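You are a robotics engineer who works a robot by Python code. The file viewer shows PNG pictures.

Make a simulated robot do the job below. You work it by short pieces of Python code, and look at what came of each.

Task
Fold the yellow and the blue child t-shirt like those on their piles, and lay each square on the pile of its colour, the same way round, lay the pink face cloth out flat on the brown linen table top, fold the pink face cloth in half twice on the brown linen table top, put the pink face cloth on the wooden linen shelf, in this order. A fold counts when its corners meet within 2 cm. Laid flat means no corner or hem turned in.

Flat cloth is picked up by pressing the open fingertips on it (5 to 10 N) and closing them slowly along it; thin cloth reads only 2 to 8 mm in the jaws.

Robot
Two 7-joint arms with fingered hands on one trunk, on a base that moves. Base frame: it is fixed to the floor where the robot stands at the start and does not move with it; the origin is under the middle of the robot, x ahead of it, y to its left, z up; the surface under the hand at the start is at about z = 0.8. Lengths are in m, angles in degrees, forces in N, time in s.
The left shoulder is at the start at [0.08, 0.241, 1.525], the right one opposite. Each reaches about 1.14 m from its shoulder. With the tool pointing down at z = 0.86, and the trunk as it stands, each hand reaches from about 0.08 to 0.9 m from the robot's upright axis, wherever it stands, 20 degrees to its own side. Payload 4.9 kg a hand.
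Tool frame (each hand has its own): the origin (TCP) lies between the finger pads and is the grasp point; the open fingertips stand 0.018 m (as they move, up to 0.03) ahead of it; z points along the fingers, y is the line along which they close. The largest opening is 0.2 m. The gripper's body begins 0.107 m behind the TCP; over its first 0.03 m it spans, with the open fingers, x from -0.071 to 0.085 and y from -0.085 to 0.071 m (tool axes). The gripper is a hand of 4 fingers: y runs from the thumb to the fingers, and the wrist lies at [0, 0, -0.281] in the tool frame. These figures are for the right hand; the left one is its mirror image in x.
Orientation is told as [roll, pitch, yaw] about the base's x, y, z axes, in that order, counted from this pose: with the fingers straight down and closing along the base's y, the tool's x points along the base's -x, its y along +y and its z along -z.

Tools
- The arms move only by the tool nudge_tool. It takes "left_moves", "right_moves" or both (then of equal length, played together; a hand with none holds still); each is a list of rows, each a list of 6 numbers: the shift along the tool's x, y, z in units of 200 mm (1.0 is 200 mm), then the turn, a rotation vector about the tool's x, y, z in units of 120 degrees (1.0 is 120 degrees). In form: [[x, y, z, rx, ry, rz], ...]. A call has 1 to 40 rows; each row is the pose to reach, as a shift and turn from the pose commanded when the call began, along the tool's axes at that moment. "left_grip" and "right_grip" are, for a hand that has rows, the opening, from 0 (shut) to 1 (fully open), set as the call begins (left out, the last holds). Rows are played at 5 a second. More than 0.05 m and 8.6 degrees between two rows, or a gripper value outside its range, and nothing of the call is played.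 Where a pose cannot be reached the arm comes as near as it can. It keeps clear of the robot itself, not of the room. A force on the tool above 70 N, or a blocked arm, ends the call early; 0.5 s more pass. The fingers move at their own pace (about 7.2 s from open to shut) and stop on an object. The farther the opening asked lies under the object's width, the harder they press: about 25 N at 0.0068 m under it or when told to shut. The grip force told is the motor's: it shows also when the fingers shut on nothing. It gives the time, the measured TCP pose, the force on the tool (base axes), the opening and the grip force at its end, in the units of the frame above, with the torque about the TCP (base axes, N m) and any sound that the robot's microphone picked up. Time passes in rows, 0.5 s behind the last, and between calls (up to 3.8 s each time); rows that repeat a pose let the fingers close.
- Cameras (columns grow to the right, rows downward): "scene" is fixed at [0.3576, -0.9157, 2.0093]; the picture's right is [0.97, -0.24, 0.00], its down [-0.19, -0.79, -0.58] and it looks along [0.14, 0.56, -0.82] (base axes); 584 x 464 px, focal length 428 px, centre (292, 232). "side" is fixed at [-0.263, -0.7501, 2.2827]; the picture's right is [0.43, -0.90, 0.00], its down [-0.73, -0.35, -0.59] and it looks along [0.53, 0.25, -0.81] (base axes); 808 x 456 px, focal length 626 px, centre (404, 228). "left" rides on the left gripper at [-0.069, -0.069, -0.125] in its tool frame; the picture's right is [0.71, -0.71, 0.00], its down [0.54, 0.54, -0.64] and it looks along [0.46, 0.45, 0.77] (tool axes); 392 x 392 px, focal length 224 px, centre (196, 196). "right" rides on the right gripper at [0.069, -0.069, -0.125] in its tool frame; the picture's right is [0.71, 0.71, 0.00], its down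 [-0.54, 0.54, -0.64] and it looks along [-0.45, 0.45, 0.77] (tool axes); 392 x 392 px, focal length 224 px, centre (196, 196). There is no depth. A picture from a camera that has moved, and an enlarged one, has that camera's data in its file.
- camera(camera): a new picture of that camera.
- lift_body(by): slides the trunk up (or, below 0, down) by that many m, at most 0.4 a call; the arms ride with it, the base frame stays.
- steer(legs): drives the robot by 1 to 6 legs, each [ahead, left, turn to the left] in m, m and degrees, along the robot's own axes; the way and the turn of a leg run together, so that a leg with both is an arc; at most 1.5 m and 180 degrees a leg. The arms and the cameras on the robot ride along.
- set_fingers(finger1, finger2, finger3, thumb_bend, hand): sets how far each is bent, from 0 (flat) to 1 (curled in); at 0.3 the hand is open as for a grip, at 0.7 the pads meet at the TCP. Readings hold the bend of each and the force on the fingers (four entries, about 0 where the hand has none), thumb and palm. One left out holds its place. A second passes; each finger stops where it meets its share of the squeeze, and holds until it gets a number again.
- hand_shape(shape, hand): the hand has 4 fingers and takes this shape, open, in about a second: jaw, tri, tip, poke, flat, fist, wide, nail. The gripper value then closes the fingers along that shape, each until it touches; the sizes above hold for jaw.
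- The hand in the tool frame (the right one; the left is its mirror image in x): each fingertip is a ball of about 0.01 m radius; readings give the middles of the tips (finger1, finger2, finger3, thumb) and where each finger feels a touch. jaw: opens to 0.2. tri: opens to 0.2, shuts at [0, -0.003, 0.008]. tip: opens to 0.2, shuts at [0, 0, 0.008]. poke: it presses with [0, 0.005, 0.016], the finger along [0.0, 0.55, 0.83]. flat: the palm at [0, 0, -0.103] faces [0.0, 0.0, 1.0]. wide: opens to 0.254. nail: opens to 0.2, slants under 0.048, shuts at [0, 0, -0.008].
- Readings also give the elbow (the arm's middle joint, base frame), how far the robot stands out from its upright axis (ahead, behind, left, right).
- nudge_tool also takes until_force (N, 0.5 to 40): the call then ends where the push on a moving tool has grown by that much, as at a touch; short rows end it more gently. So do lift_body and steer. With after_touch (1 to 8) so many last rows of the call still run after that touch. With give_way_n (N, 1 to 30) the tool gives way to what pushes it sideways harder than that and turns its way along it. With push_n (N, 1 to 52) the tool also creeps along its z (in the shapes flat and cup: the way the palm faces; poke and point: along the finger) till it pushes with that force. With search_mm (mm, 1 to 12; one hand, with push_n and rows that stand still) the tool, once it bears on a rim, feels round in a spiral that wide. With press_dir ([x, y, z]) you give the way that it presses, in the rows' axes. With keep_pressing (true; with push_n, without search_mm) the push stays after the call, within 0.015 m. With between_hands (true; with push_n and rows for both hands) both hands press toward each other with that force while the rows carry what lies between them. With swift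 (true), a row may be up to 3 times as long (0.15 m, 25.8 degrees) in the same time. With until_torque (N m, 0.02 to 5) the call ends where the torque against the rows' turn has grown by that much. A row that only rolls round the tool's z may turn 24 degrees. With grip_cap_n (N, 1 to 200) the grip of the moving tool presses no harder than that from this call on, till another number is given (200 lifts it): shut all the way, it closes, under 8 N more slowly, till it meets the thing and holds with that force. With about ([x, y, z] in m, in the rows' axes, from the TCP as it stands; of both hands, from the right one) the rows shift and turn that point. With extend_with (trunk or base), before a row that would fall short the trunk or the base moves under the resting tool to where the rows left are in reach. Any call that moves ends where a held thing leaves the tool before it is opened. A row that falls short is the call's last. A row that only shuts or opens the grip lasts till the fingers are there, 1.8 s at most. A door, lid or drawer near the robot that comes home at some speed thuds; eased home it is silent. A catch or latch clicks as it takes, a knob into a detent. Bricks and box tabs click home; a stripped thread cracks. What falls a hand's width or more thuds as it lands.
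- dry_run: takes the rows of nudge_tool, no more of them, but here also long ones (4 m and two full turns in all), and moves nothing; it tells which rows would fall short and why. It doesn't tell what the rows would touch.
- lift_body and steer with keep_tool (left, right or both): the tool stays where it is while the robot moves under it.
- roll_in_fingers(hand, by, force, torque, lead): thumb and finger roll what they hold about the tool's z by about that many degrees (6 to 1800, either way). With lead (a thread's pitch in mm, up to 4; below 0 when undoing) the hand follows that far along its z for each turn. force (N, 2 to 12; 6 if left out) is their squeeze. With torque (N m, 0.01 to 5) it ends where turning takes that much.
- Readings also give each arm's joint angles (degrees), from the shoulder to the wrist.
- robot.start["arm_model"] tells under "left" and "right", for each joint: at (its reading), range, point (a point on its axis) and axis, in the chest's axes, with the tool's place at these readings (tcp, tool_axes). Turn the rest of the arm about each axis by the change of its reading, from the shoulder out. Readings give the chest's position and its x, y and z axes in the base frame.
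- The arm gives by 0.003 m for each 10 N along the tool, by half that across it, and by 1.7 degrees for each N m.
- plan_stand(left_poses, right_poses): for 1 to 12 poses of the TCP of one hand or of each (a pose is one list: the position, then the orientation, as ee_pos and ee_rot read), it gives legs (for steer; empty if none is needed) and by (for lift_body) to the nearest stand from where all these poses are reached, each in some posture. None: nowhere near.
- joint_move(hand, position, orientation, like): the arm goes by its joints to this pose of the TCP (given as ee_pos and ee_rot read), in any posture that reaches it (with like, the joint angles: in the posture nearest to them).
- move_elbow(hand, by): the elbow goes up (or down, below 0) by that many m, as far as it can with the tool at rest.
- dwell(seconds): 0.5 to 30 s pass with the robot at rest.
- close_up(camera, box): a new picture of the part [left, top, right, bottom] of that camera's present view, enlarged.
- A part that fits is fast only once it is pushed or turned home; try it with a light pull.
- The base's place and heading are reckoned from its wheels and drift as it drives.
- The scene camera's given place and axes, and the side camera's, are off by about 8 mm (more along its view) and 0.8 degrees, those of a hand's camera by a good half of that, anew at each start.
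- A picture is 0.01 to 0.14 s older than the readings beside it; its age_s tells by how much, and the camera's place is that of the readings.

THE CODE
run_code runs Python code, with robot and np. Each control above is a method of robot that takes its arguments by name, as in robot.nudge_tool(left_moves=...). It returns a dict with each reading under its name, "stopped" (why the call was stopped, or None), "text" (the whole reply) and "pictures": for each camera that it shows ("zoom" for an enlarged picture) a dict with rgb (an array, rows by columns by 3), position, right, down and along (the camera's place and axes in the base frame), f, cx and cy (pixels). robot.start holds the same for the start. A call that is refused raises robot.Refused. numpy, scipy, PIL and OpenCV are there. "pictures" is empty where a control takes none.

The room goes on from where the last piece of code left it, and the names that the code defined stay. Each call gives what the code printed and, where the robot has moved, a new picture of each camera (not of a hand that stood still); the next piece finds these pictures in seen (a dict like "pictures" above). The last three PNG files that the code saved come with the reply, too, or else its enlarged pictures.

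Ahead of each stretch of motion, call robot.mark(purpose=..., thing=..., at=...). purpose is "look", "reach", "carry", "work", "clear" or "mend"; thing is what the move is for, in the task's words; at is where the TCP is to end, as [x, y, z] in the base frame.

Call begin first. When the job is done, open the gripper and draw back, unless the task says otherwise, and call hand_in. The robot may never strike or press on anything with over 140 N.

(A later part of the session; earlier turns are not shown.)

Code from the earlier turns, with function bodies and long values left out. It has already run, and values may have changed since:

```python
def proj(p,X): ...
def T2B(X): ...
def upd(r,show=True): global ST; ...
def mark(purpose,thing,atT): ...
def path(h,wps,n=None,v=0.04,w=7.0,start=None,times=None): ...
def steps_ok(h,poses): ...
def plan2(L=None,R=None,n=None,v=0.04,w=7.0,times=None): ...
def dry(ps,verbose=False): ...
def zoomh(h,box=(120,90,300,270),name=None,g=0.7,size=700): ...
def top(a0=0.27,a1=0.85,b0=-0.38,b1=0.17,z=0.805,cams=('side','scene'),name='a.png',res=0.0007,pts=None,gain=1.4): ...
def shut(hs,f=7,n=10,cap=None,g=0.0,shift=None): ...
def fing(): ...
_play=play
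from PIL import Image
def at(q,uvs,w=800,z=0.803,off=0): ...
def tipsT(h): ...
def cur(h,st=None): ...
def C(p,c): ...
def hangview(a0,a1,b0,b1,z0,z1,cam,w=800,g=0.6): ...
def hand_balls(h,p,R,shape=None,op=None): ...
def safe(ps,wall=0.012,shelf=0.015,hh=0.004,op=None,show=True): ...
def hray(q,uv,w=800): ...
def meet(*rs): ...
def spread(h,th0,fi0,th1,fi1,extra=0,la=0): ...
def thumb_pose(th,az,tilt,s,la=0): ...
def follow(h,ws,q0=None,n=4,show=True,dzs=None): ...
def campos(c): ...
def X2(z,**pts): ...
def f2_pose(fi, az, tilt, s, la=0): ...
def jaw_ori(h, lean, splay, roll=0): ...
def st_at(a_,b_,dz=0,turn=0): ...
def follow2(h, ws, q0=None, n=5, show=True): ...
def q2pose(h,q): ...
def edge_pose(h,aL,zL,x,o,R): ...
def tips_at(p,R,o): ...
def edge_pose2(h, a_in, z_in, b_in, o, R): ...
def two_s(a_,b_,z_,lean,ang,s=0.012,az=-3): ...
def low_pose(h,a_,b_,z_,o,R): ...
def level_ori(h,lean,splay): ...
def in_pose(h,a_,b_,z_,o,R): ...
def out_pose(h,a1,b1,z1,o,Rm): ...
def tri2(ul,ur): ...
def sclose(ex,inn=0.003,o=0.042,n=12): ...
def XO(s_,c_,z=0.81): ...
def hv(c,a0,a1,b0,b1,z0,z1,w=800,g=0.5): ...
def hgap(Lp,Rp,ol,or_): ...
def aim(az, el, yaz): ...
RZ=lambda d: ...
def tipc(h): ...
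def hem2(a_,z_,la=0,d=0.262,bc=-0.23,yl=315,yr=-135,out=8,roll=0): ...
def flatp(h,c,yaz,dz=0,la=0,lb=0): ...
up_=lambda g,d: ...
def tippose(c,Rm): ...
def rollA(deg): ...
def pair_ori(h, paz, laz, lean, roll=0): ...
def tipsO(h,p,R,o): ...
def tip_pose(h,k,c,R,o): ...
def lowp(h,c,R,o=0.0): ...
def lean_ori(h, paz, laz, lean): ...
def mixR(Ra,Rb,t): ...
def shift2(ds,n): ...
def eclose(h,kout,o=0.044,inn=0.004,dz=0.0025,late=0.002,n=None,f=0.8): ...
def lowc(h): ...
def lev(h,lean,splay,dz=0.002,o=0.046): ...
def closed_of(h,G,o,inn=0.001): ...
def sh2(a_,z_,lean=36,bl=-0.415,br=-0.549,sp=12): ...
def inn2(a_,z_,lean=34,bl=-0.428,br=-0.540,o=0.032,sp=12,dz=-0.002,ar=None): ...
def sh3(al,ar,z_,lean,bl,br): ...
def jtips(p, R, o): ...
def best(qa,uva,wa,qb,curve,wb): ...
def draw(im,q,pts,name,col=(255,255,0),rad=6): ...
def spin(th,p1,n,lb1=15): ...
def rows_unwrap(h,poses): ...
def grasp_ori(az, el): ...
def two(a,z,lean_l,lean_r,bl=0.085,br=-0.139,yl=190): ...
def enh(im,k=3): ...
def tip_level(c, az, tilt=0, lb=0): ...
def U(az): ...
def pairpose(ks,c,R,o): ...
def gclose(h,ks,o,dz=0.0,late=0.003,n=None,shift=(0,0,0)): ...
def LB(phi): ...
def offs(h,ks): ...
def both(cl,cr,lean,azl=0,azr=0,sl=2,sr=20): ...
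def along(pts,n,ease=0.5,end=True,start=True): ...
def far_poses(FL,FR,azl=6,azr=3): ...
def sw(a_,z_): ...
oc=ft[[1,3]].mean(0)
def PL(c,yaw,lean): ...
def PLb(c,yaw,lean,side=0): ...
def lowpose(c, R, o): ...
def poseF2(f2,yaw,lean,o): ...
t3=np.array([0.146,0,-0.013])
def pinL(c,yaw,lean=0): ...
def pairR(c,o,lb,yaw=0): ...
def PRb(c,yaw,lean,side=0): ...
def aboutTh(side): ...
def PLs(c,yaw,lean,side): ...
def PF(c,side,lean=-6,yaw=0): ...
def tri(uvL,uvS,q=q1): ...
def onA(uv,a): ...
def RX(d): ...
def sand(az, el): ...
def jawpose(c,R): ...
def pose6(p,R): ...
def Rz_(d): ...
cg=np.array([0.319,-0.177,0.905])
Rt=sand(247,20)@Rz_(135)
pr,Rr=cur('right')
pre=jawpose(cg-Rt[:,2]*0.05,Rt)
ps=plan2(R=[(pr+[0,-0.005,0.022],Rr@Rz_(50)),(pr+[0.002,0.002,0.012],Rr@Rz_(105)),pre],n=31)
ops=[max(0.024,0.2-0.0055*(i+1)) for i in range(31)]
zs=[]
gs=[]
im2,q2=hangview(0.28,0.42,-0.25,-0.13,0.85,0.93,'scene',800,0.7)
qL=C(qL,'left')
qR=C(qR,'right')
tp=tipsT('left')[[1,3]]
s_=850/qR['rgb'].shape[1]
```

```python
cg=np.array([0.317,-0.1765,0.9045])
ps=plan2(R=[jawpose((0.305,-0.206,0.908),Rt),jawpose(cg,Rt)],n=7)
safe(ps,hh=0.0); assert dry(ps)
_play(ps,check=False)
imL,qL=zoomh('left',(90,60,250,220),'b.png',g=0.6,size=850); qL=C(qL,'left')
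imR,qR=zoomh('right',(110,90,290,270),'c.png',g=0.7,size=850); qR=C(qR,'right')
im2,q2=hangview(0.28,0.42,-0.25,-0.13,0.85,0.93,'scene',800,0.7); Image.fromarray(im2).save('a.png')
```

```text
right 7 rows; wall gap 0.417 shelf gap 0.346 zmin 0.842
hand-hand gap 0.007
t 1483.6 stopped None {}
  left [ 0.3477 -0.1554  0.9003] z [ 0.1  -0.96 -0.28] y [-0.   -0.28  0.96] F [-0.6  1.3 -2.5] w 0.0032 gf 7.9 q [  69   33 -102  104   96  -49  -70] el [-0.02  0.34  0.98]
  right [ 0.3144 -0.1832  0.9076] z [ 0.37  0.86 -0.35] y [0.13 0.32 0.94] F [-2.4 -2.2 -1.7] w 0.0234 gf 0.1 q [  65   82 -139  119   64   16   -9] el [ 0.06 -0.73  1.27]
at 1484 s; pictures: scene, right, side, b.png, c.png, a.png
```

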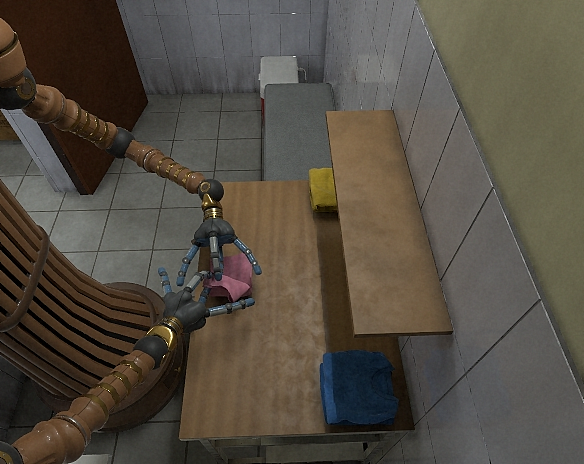

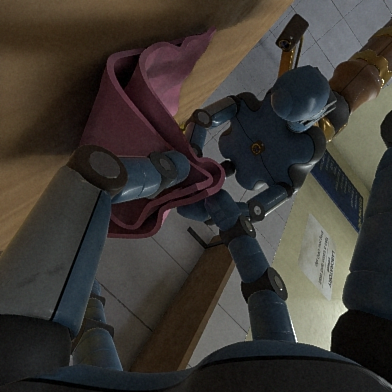

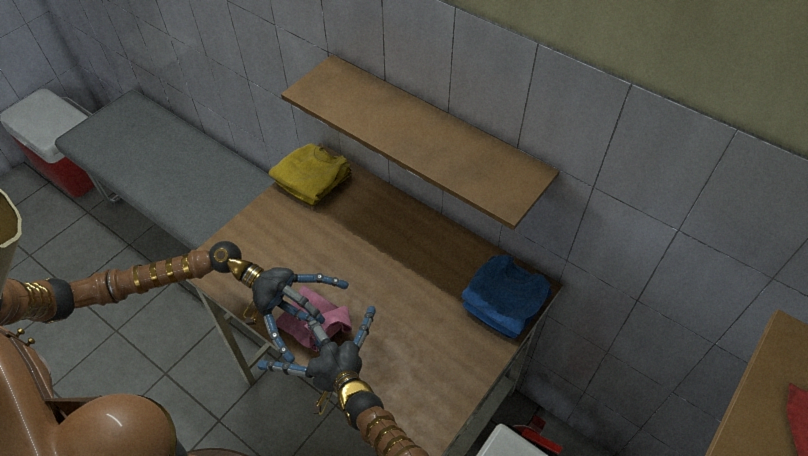

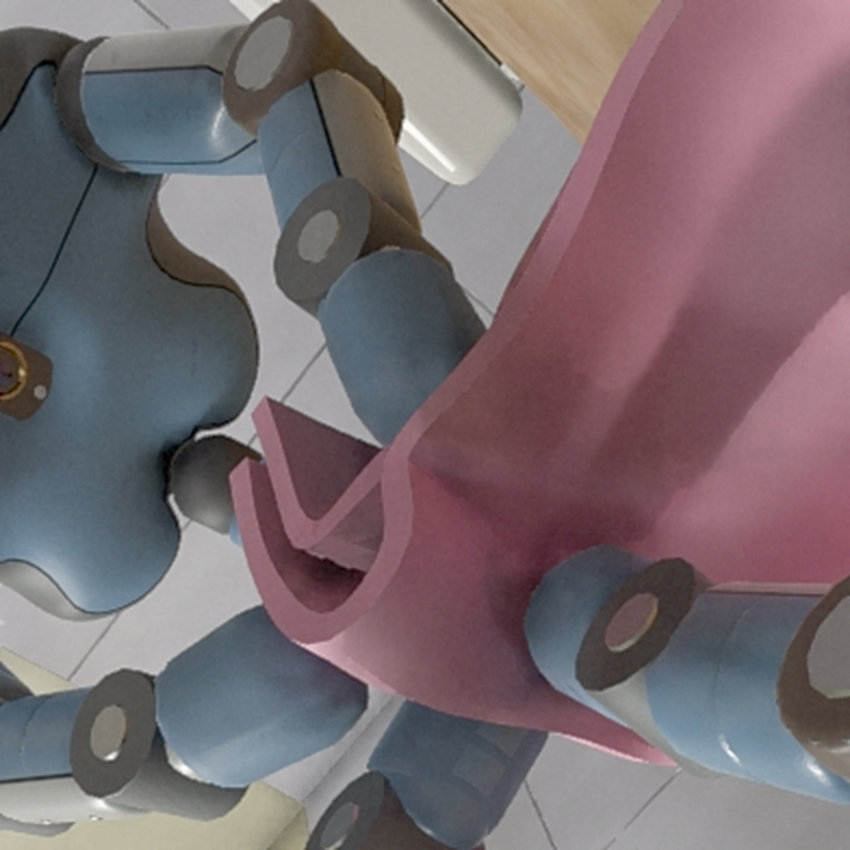

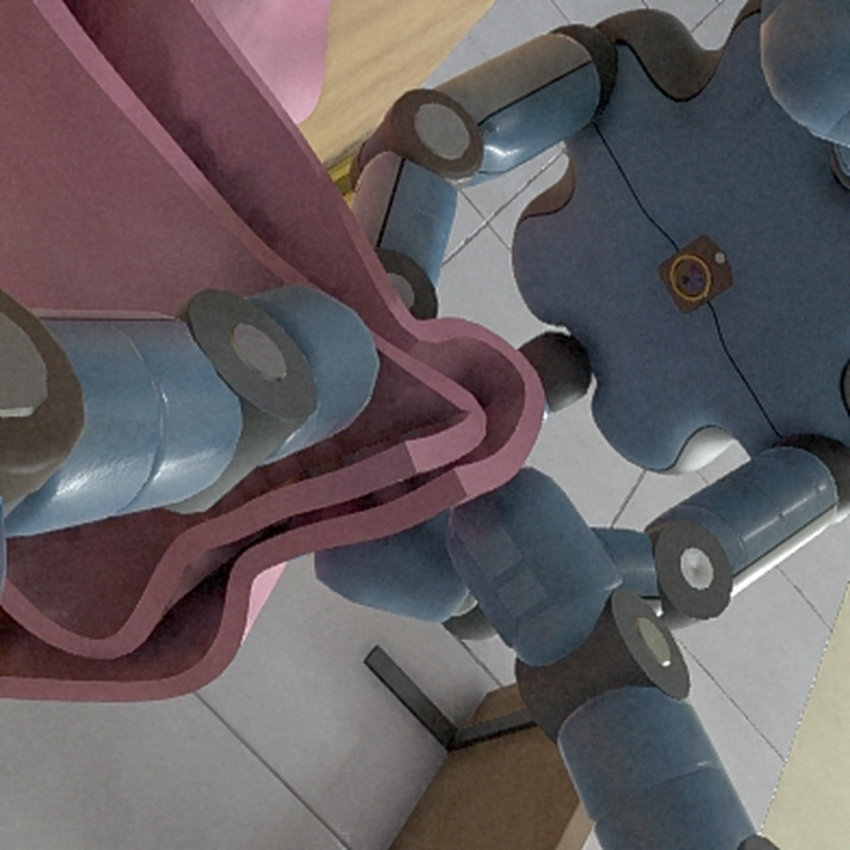

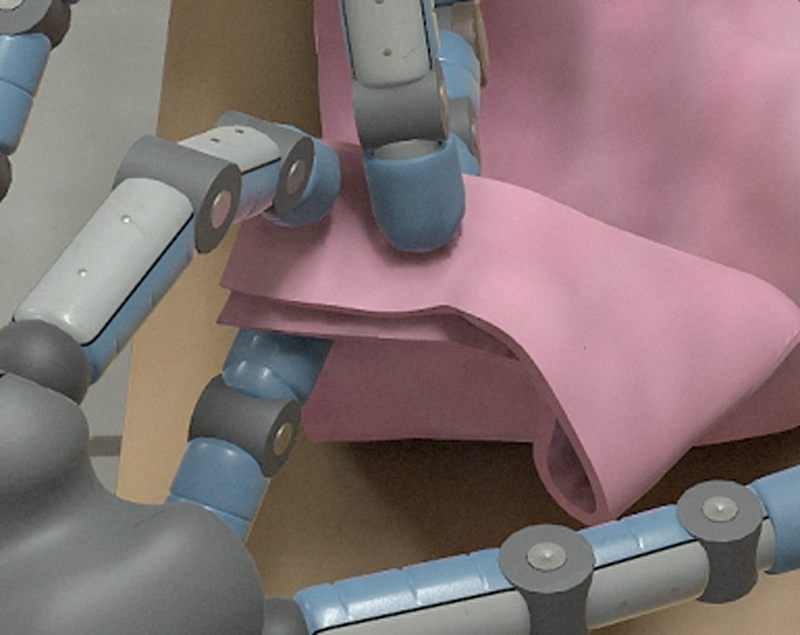

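```python
shut(['right'],0,9,8,shift={'right':(0,-0.002,0)}); fing(); print(tipsT('right').round(4))
imL,qL=zoomh('left',(90,60,250,220),'b.png',g=0.6,size=850); qL=C(qL,'left')
imR,qR=zoomh('right',(110,90,290,270),'c.png',g=0.7,size=850); qR=C(qR,'right')
im2,q2=hangview(0.28,0.42,-0.25,-0.13,0.85,0.93,'scene',800,0.7); Image.fromarray(im2).save('a.png')
```

```text
t 1487.0 stopped None {}
  left [ 0.3478 -0.1555  0.9005] z [ 0.11 -0.96 -0.28] y [-0.   -0.28  0.96] F [-0.6  1.  -2.7] w 0.0032 gf 8.2 q [  69   33 -102  104   96  -49  -70] el [-0.02  0.34  0.98]
  right [ 0.3143 -0.185   0.9082] z [ 0.37  0.86 -0.35] y [0.13 0.32 0.94] F [-2.4 -1.1 -1.8] w 0.0 gf 8.4 q [  65   82 -139  119   63   16   -9] el [ 0.06 -0.73  1.27]
  left ff [0.1, 0.1, 0.0, 0.0, 0.0, 0.1] tips [[-114, 0, 5], [0, 16, 10], [115, 0, 6], [0, -6, 7]]
  right ff [0.0, 0.0, 0.0, 0.0, 0.0, 0.1] tips [[116, 0, 7], [1, 12, 14], [-115, 0, 6], [0, -10, 10]]
[[ 0.2101 -0.1331  0.9059]
 [ 0.32   -0.1685  0.9151]
 [ 0.4222 -0.2251  0.9062]
 [ 0.3165 -0.1793  0.8958]]
at 1487 s; pictures: scene, right, side, b.png, c.png, a.png
```

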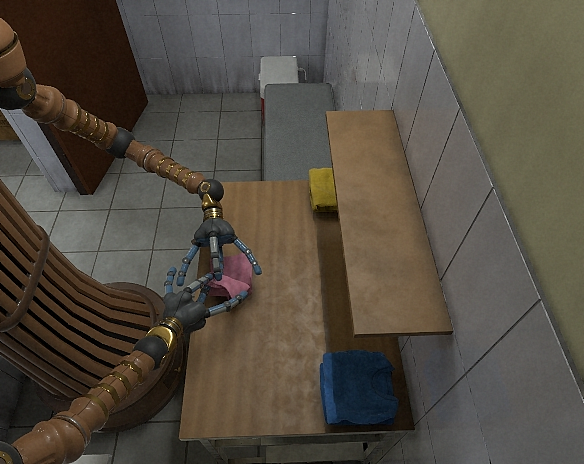

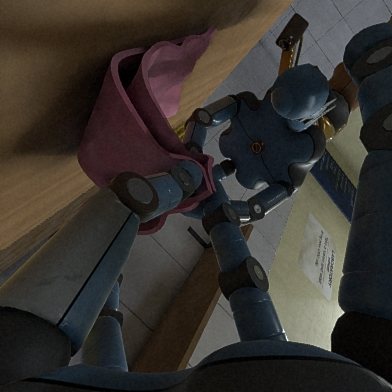

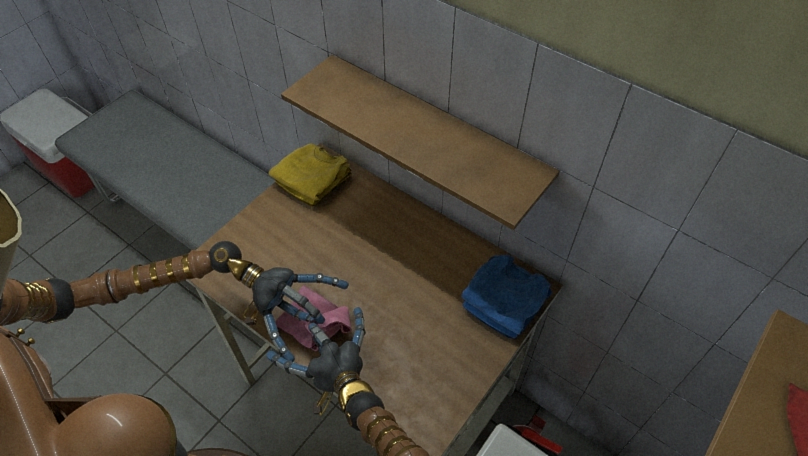

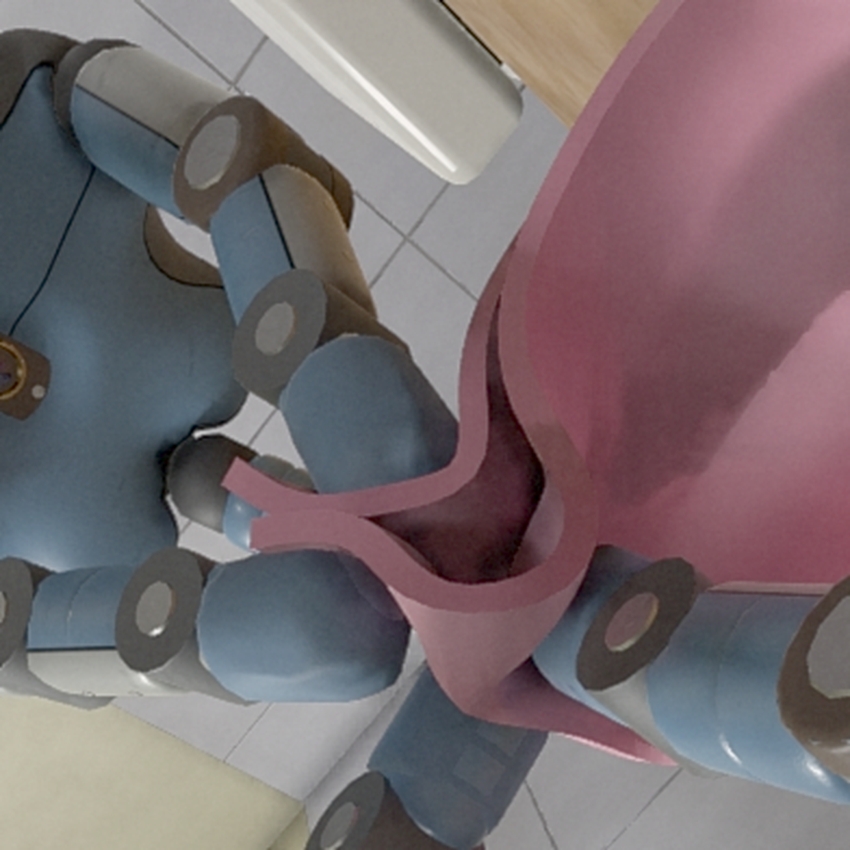

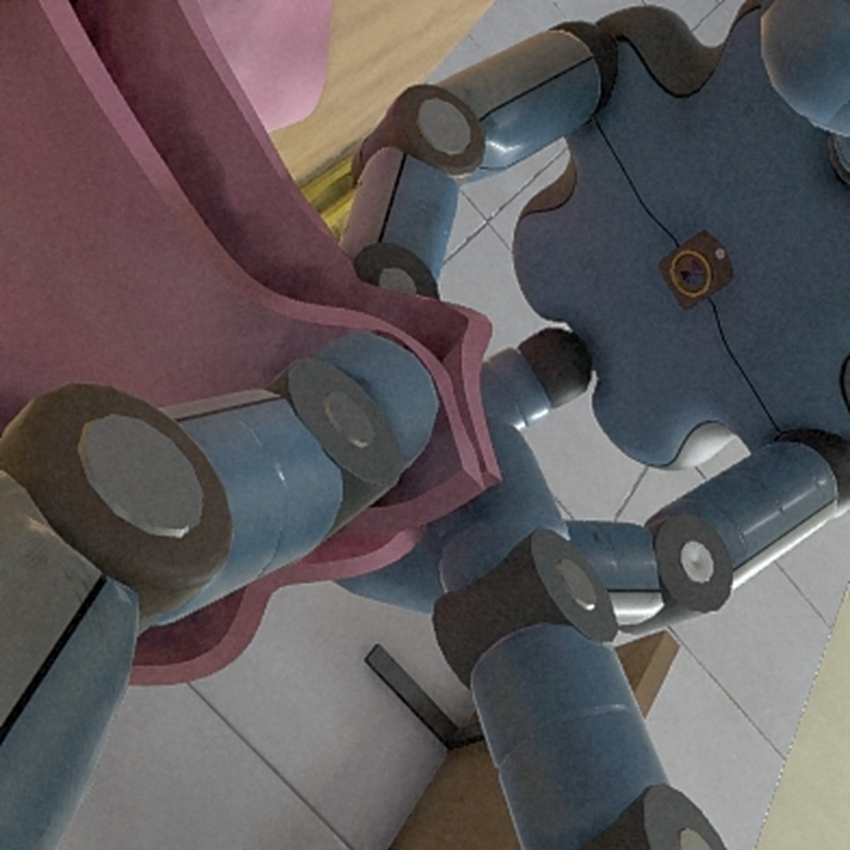

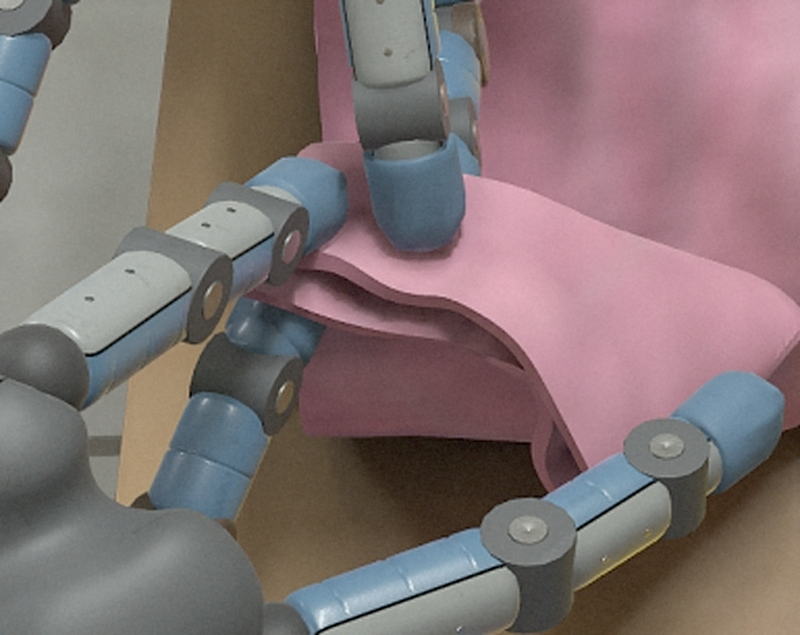

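```python
pl,Rl=cur('left'); pr,Rr=cur('right'); ocR=np.array([0.0005,0.001,0.012]); cR=pr+Rr@ocR; Rt0=Rr.copy(); print(cR)
def RP(c,th,yaw=0,lb=0): 
    R=RZ(yaw)@LB(lb)@RX(-th)@Rt0; return (np.array(c,float)-R@ocR,R)
Lp=[(pl,Rl)]*4+path('left',[(pl+[0,0.05,0.012],Rl),(pl+[0.03,0.20,0.05],RX(22)@Rl)],n=12)
Rp=[(pr,Rr)]*7+path('right',[RP(cR+[0,0.0,0.006],15),RP((0.318,-0.170,0.921),48)],n=9)
ps={'left':Lp,'right':Rp}
mark('work','pink face cloth',Rp[-1][0])
print([round(float(hgap(l,r,0.035,0.002)),3) for l,r in zip(Lp,Rp)],steps_ok('left',Lp),steps_ok('right',Rp)); assert dry(ps)
_play(ps,lg=0.035/0.2,check=False); fing(); print(tipsT('right').round(4))
imL,qL=zoomh('left',(60,40,330,310),'b.png',g=0.6,size=850); qL=C(qL,'left')
imR,qR=zoomh('right',(50,20,320,290),'c.png',g=0.7,size=850); qR=C(qR,'right')
qs=top(0.26,0.50,-0.28,0.05,z=0.805,res=0.00045)
```

```text
[ 0.31841952 -0.17410263  0.90499405]
[0.008, 0.008, 0.008, 0.008, 0.007, 0.006, 0.006, 0.017, 0.035, 0.057, 0.079, 0.102, 0.122, 0.129, 0.134, 0.139] (np.float64(0.021635721237892567), np.float64(3.022775050485156)) (np.float64(0.0034478684286698763), np.float64(6.650734642770016))
t 1492.0 stopped None {}
  left [0.3772 0.0444 0.9498] z [ 0.11 -0.78 -0.61] y [-0.   -0.61  0.79] F [ 0.   1.4 -2.1] w 0.0358 gf 0.0 q [ 74  54 -97 112  94 -61 -58] el [-0.01  0.47  1.1 ]
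  right [ 0.3137 -0.1745  0.9306] z [ 0.37  0.33 -0.87] y [0.13 0.91 0.39] F [-1.5 -0.5  0. ] w 0.0 gf 7.7 q [  59   71 -112  136   42  -67    7] el [ 0.1  -0.69  1.2 ]
  left ff [0.1, 0.1, 0.0, 0.0, 0.0, 0.0] tips [[-146, 0, -13], [0, 27, 8], [146, 0, -13], [0, -28, 8]]
  right ff [0.0, 0.0, 0.1, 0.0, 0.1, 0.0] tips [[115, 0, 6], [1, 10, 13], [-115, 0, 6], [-1, -11, 11]]
[[ 0.2097 -0.1427  0.8917]
 [ 0.3193 -0.1607  0.923 ]
 [ 0.4218 -0.202   0.9593]
 [ 0.317  -0.1809  0.9171]]
at 1492 s; pictures: scene, right, left, side, b.png, c.png, a.png
```

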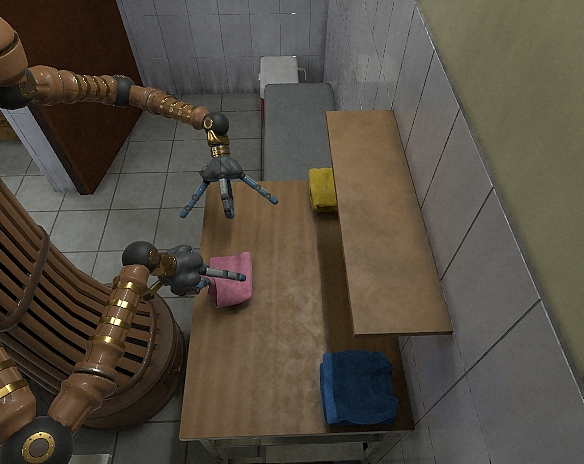

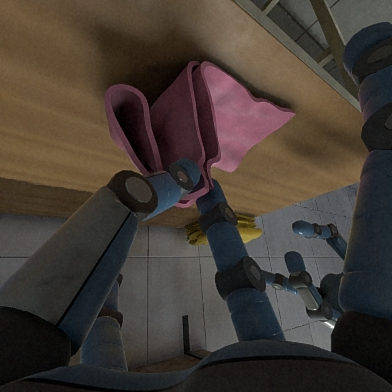

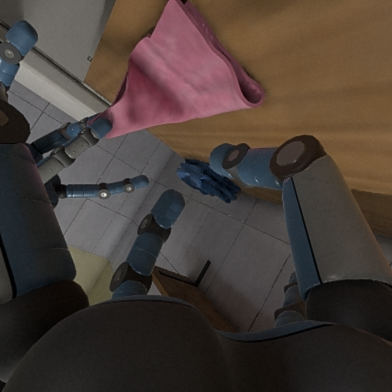

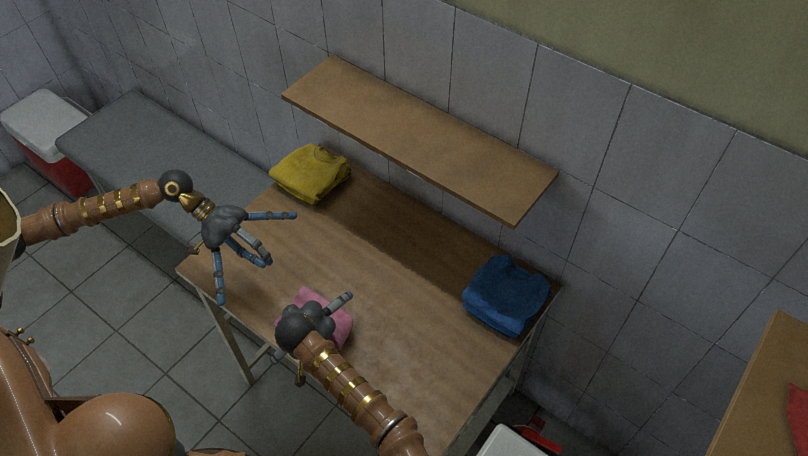

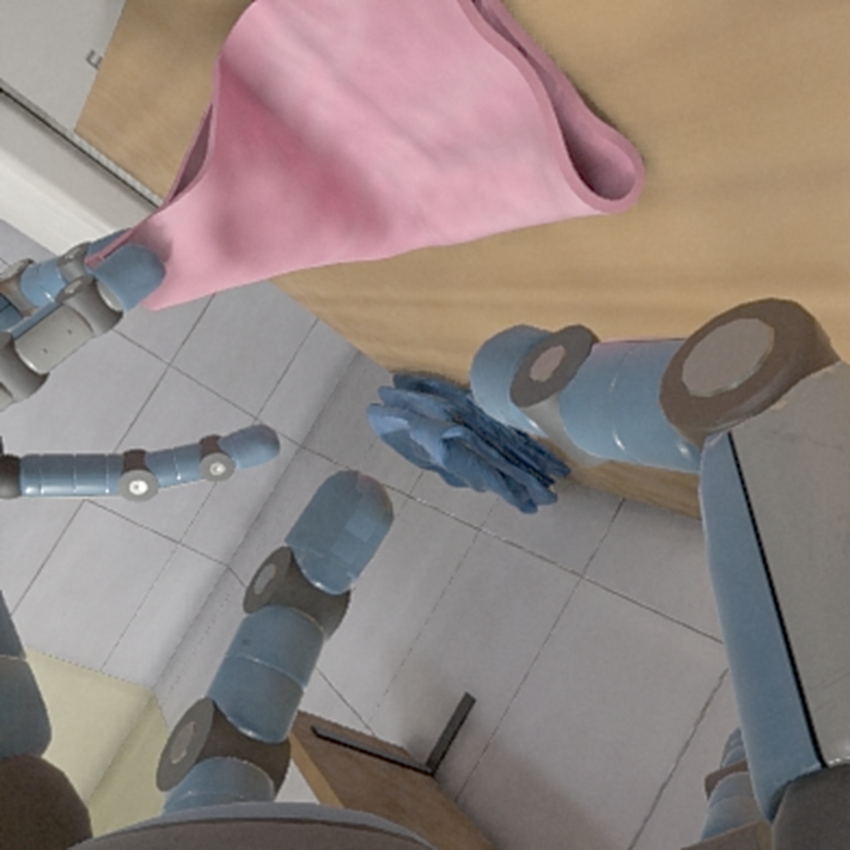

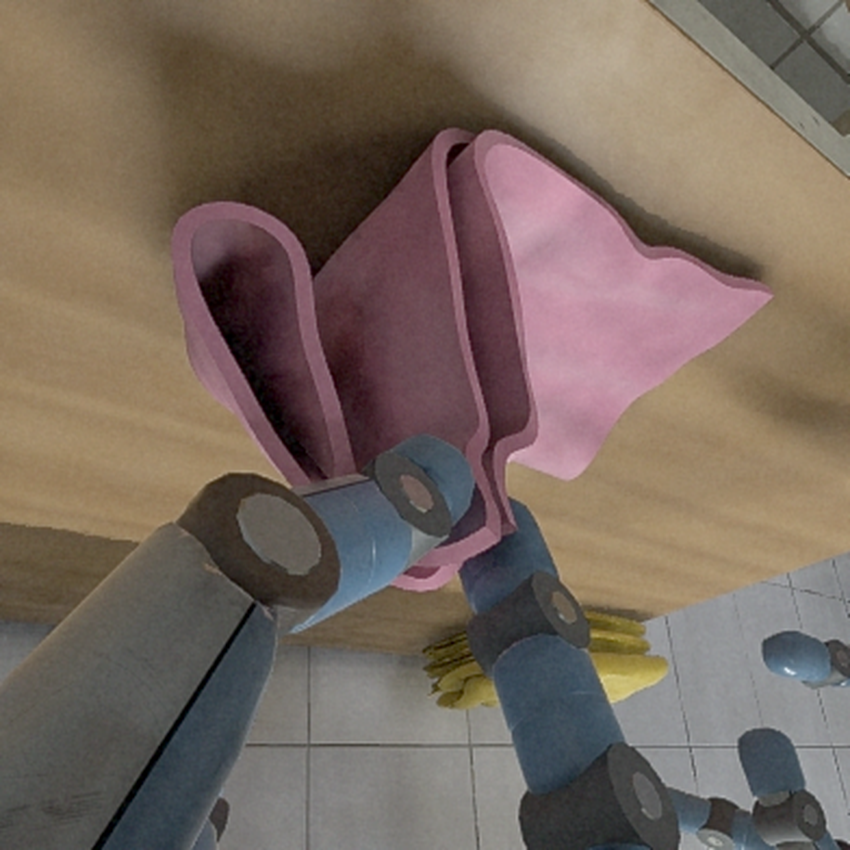

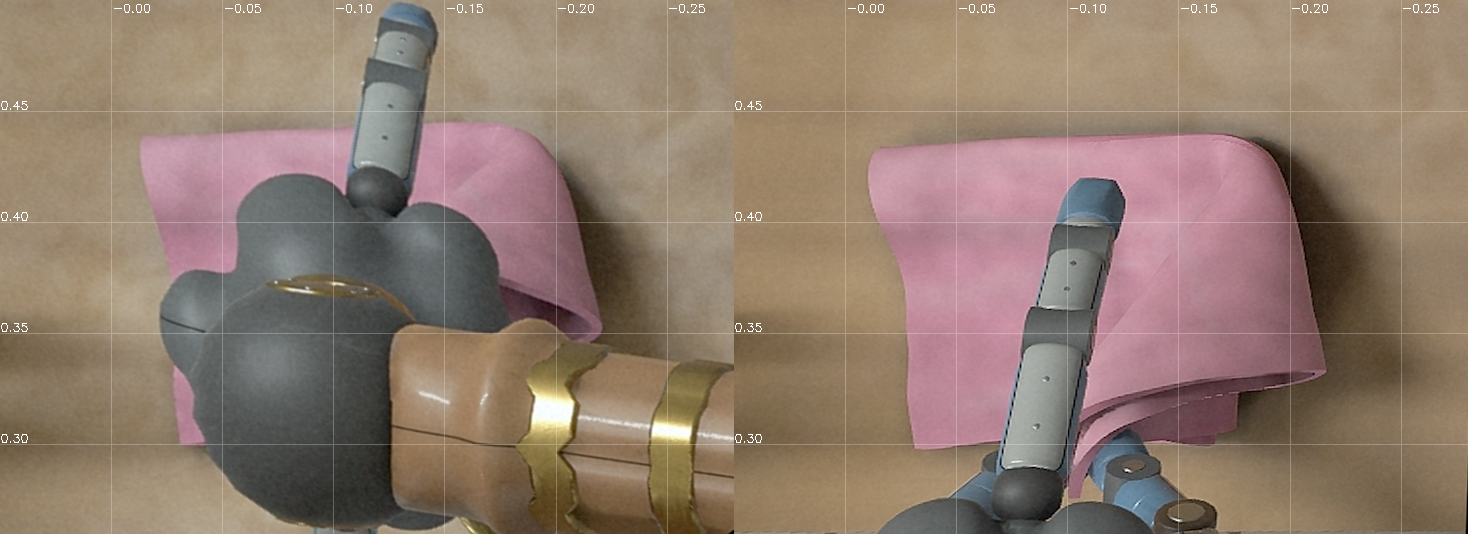

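```python
print('TL',at(qR,[(772,294)],850,0.808).tolist())
for th in(85,100):
    ps=plan2(R=[RP((0.318,-0.135,0.905),48+(th-48)*0.4),RP((0.318,-0.10,0.873),48+(th-48)*0.72),RP((0.318,-0.066,0.838),th),RP((0.318,-0.048,0.825),th)],n=16)
    print(th,dry(ps))
ps=plan2(R=[RP((0.318,-0.135,0.905),65),RP((0.318,-0.10,0.873),80),RP((0.318,-0.078,0.850),89),RP((0.318,-0.066,0.838),92)],n=15)
safe(ps)
```

```text
TL [[0.3008, -0.0296, 0.808]]
85 True
100 True
right 15 rows; wall gap 0.417 shelf gap 0.294 zmin 0.786
hand-hand gap -0.010
Traceback (most recent call last):
  File "code634", line 6, in <module>
    safe(ps)
    ~~~~^^^^
  File "code131", line 26, in safe
    assert d>hh
           ^^^^
AssertionError
at 1492 s; pictures: scene, side
```

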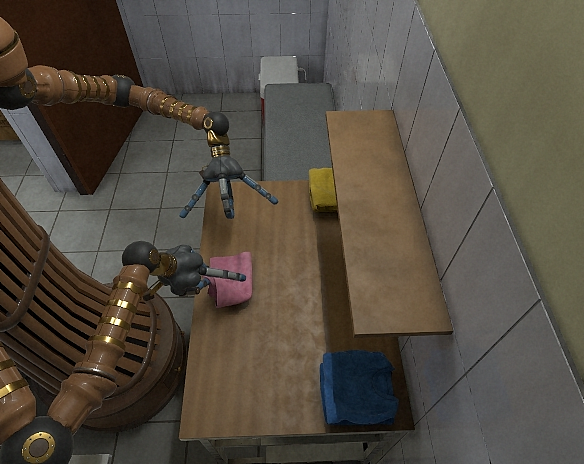

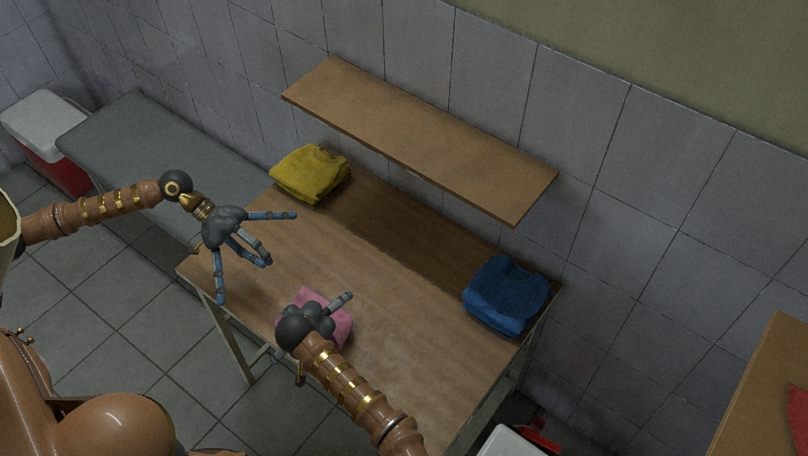

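```python
pl,Rl=cur('left')
ps=plan2(R=[RP((0.318,-0.135,0.905),65),RP((0.318,-0.10,0.873),80),RP((0.318,-0.078,0.850),89),RP((0.318,-0.066,0.838),92)],L=[(np.array([0.395,0.15,0.92]),Rl)],n=15)
safe(ps); mark('work','pink face cloth',ps['right'][-1][0]); _play(ps); fing(); print(tipsT('right').round(4))
imL,qL=zoomh('left',(100,20,280,200),'b.png',g=0.6,size=850); qL=C(qL,'left')
imR,qR=zoomh('right',(30,20,300,290),'c.png',g=0.7,size=900); qR=C(qR,'right')
qs=top(0.26,0.50,-0.28,0.05,z=0.805,res=0.00045)
```

```text
left 15 rows; wall gap 0.324 shelf gap 0.250 zmin 0.873
right 15 rows; wall gap 0.417 shelf gap 0.294 zmin 0.786
hand-hand gap 0.069
t 1495.9 stopped None {}
  left [0.395  0.1514 0.9201] z [ 0.11 -0.78 -0.61] y [-0.   -0.61  0.79] F [-1.2  2.8 -3.6] w 0.0358 gf 0.0 q [ 79  54 -95 102 101 -68 -73] el [-0.04  0.48  1.1 ]
  right [ 0.3143 -0.0626  0.8481] z [ 0.37 -0.38 -0.85] y [ 0.14  0.92 -0.36] F [-1.2 -0.5 -0.7] w 0.0 gf 8.3 q [   7   75 -114  107   53 -101   22] el [ 0.28 -0.36  1.23]
  left ff [0.0, 0.0, 0.0, 0.0, 0.0, 0.0] tips [[-146, 0, -13], [0, 27, 8], [146, 0, -13], [0, -28, 8]]
  right ff [0.0, 0.0, 0.0, 0.1, 0.0, 0.0] tips [[115, 0, 6], [-1, 9, 13], [-115, 0, 6], [0, -12, 10]]
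[[ 0.2102 -0.0658  0.798 ]
 [ 0.3213 -0.0592  0.8343]
 [ 0.4223 -0.0636  0.888 ]
 [ 0.3165 -0.0777  0.8435]]
at 1496 s; pictures: scene, right, left, side, b.png, c.png, a.png
```

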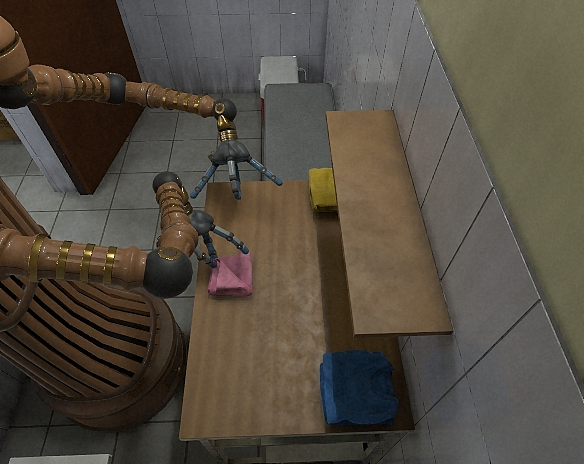

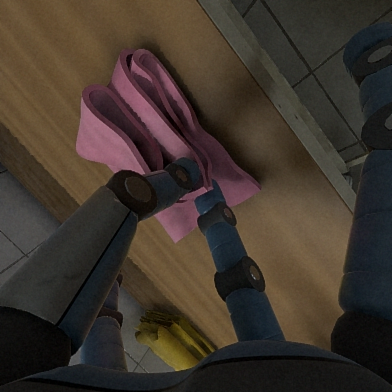

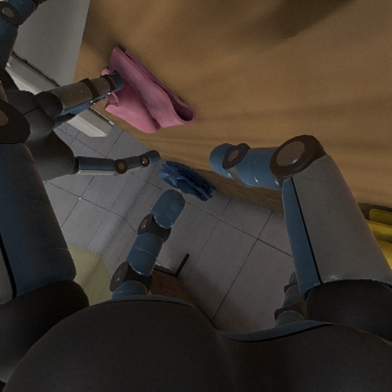

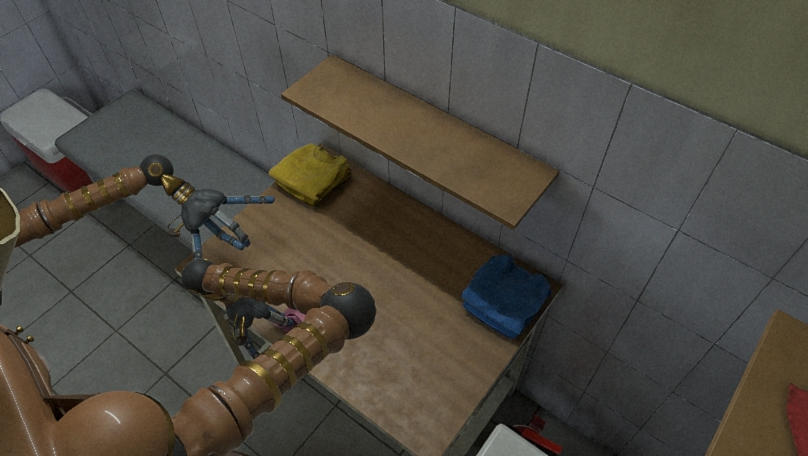

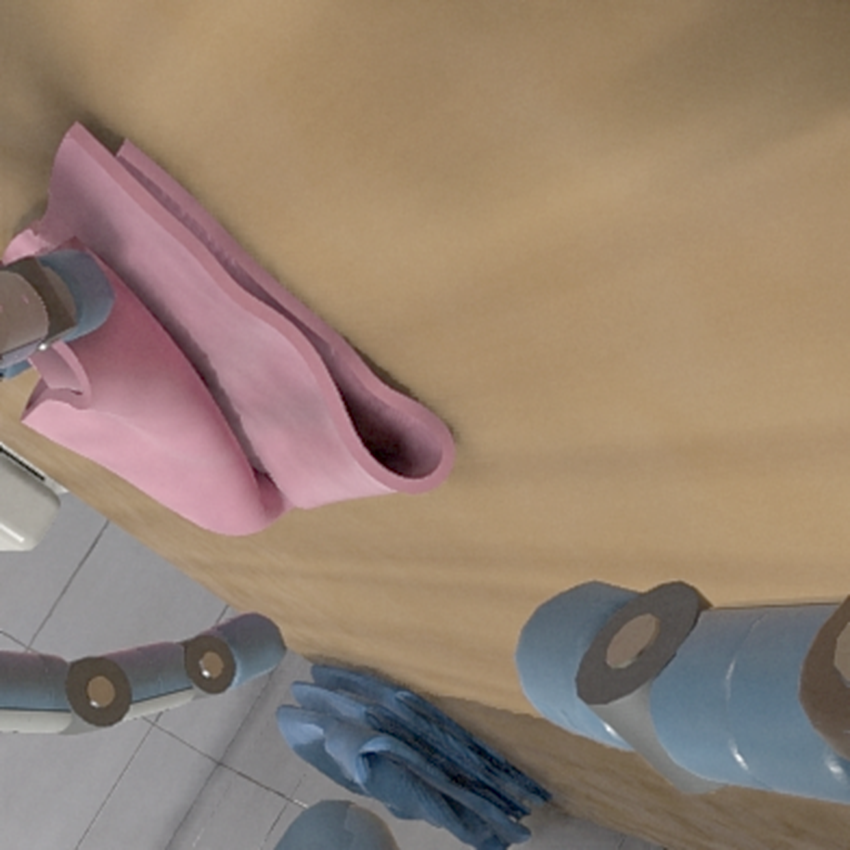

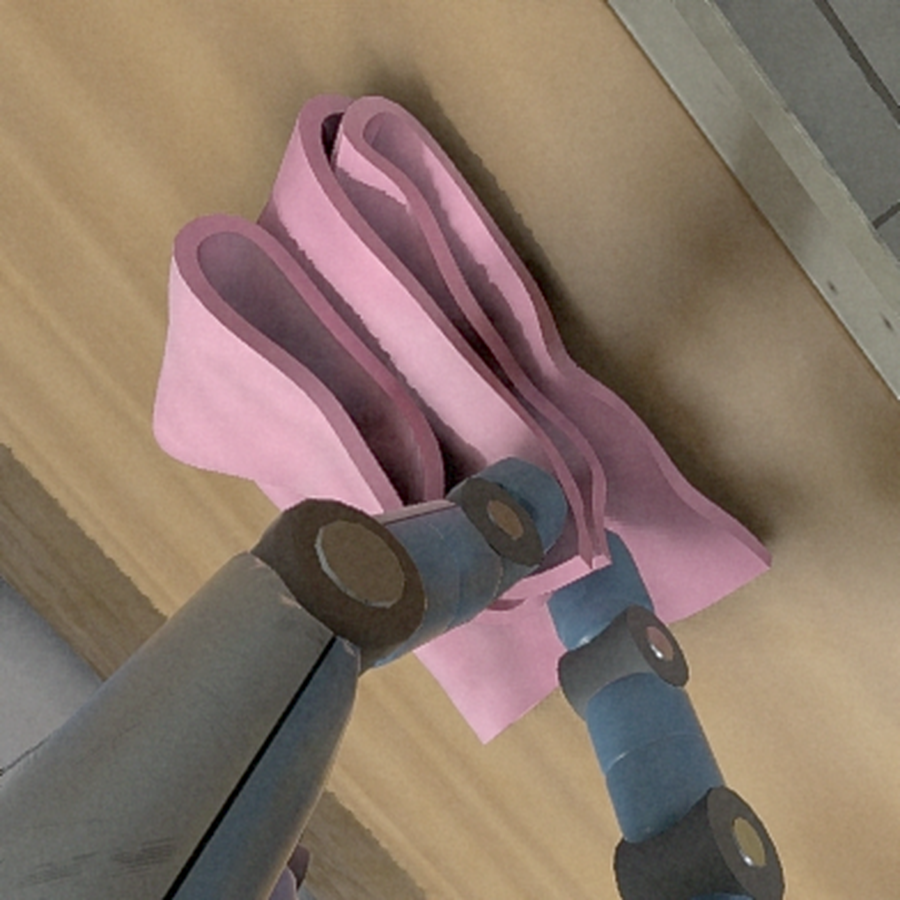

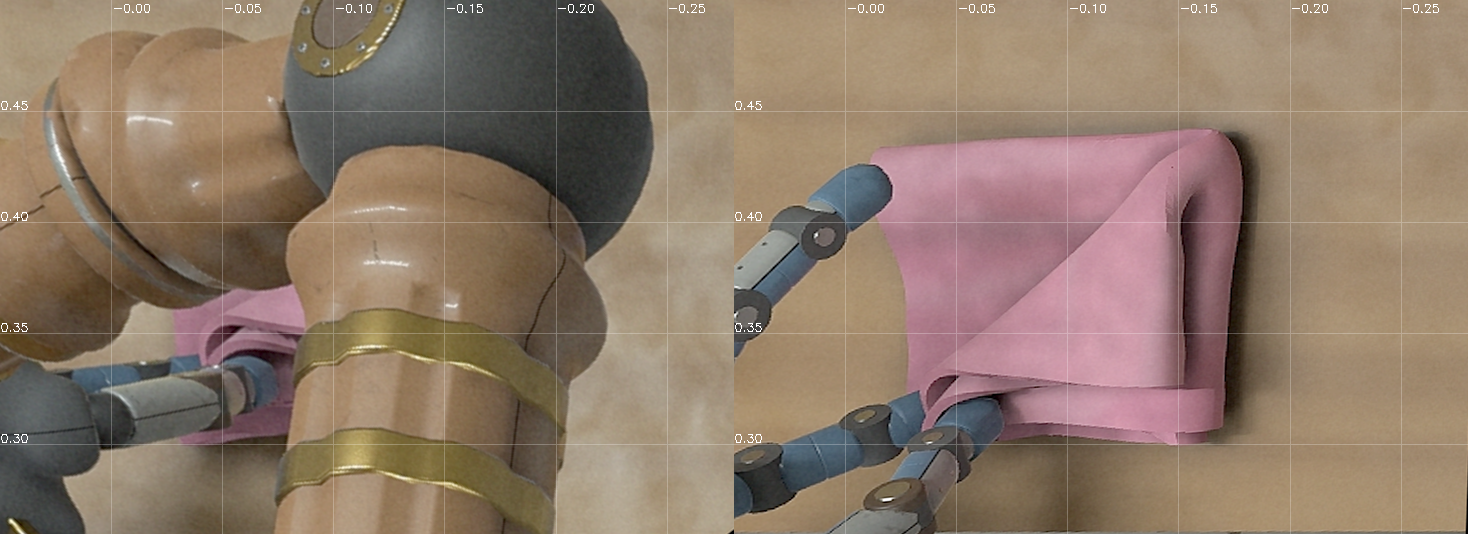

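```python
im2,q2=hangview(0.285,0.36,-0.19,-0.015,0.8,0.86,'scene',700,0.7); Image.fromarray(im2).save('a.png'); print(im2.shape)
print('TL',meet(hray(qL,(75,128),850),hray(qR,(770,565),900)),'BL',at(qL,[(122,143)],850,0.803).tolist())
imR,qR2=zoomh('right',(110,35,270,205),'c.png',g=0.6,size=850); qR2=C(qR2,'right')
```

```text
(556, 700, 3)
TL (array([ 0.2996, -0.0306,  0.8081]), [0.0008, 0.0008]) BL [[0.3095, -0.0279, 0.803]]
at 1496 s; pictures: a.png, c.png
```

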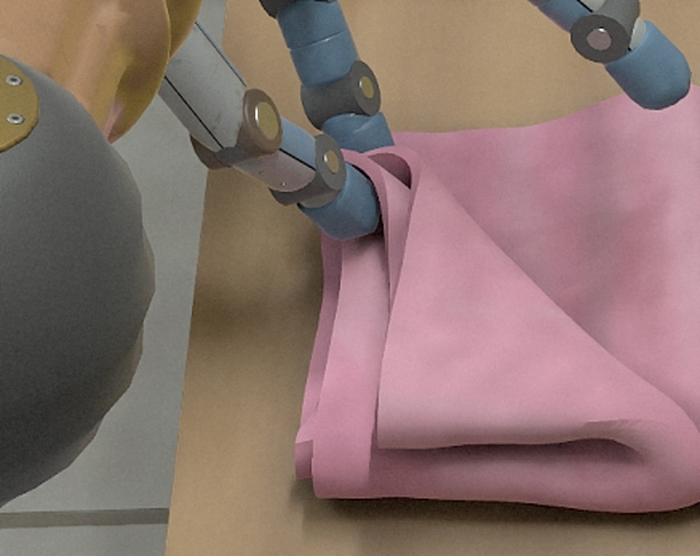

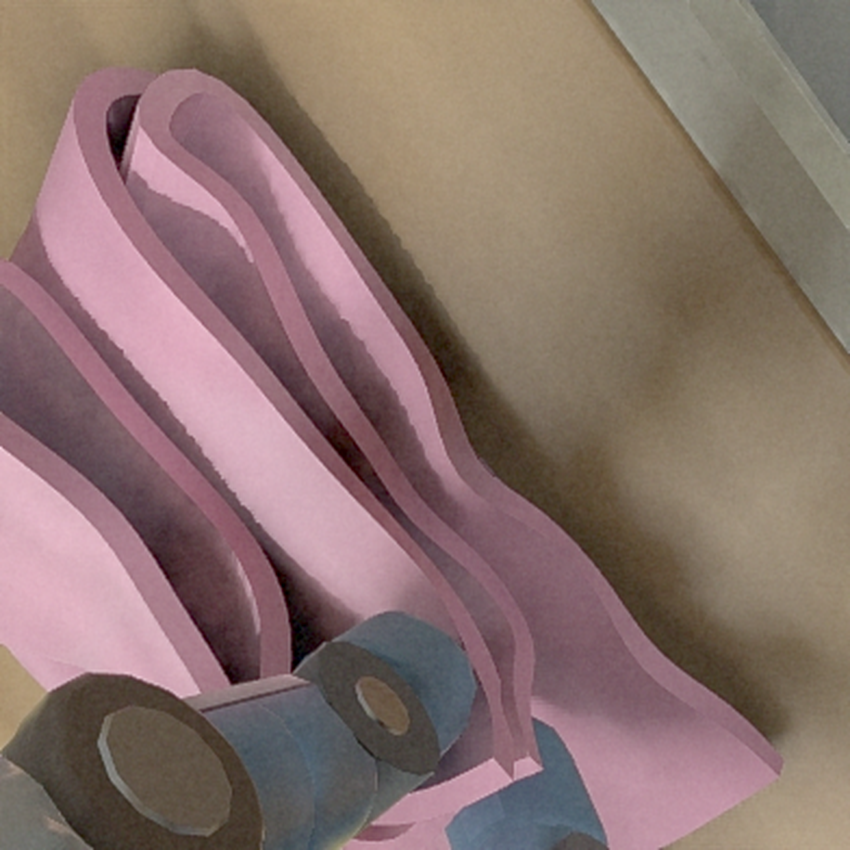

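```python
import inspect
print(cur('right')[0],cur('left')[0])
print(tipsT('right'))
```

```text
[ 0.31427717 -0.06264213  0.8481    ] [0.39497545 0.15139814 0.9201    ]
[[ 0.21021431 -0.06584329  0.79799437]
 [ 0.32130272 -0.05919245  0.83425221]
 [ 0.42230451 -0.0635512   0.88797827]
 [ 0.31645337 -0.07774449  0.84347043]]
at 1496 s; pictures: none, as the robot has not moved
```

```python
qs=top(0.24,0.52,-0.26,0.06,z=0.81,res=0.0004)
im,qL=zoomh('left',(60,60,330,330),'b.png',size=800)
im,qR=zoomh('right',(40,40,360,360),'c.png',size=800)
print(Rt0,ocR,oc,t3)
```

```text
[[-0.91913394  0.13452191  0.37026566]
 [ 0.39394131  0.31802105  0.86236469]
 [-0.00174533  0.93849159 -0.34529767]] [0.0005 0.001  0.012 ] [-0.00025 -0.00145  0.0089 ] [ 0.146  0.    -0.013]
at 1496 s; pictures: a.png, b.png, c.png
```

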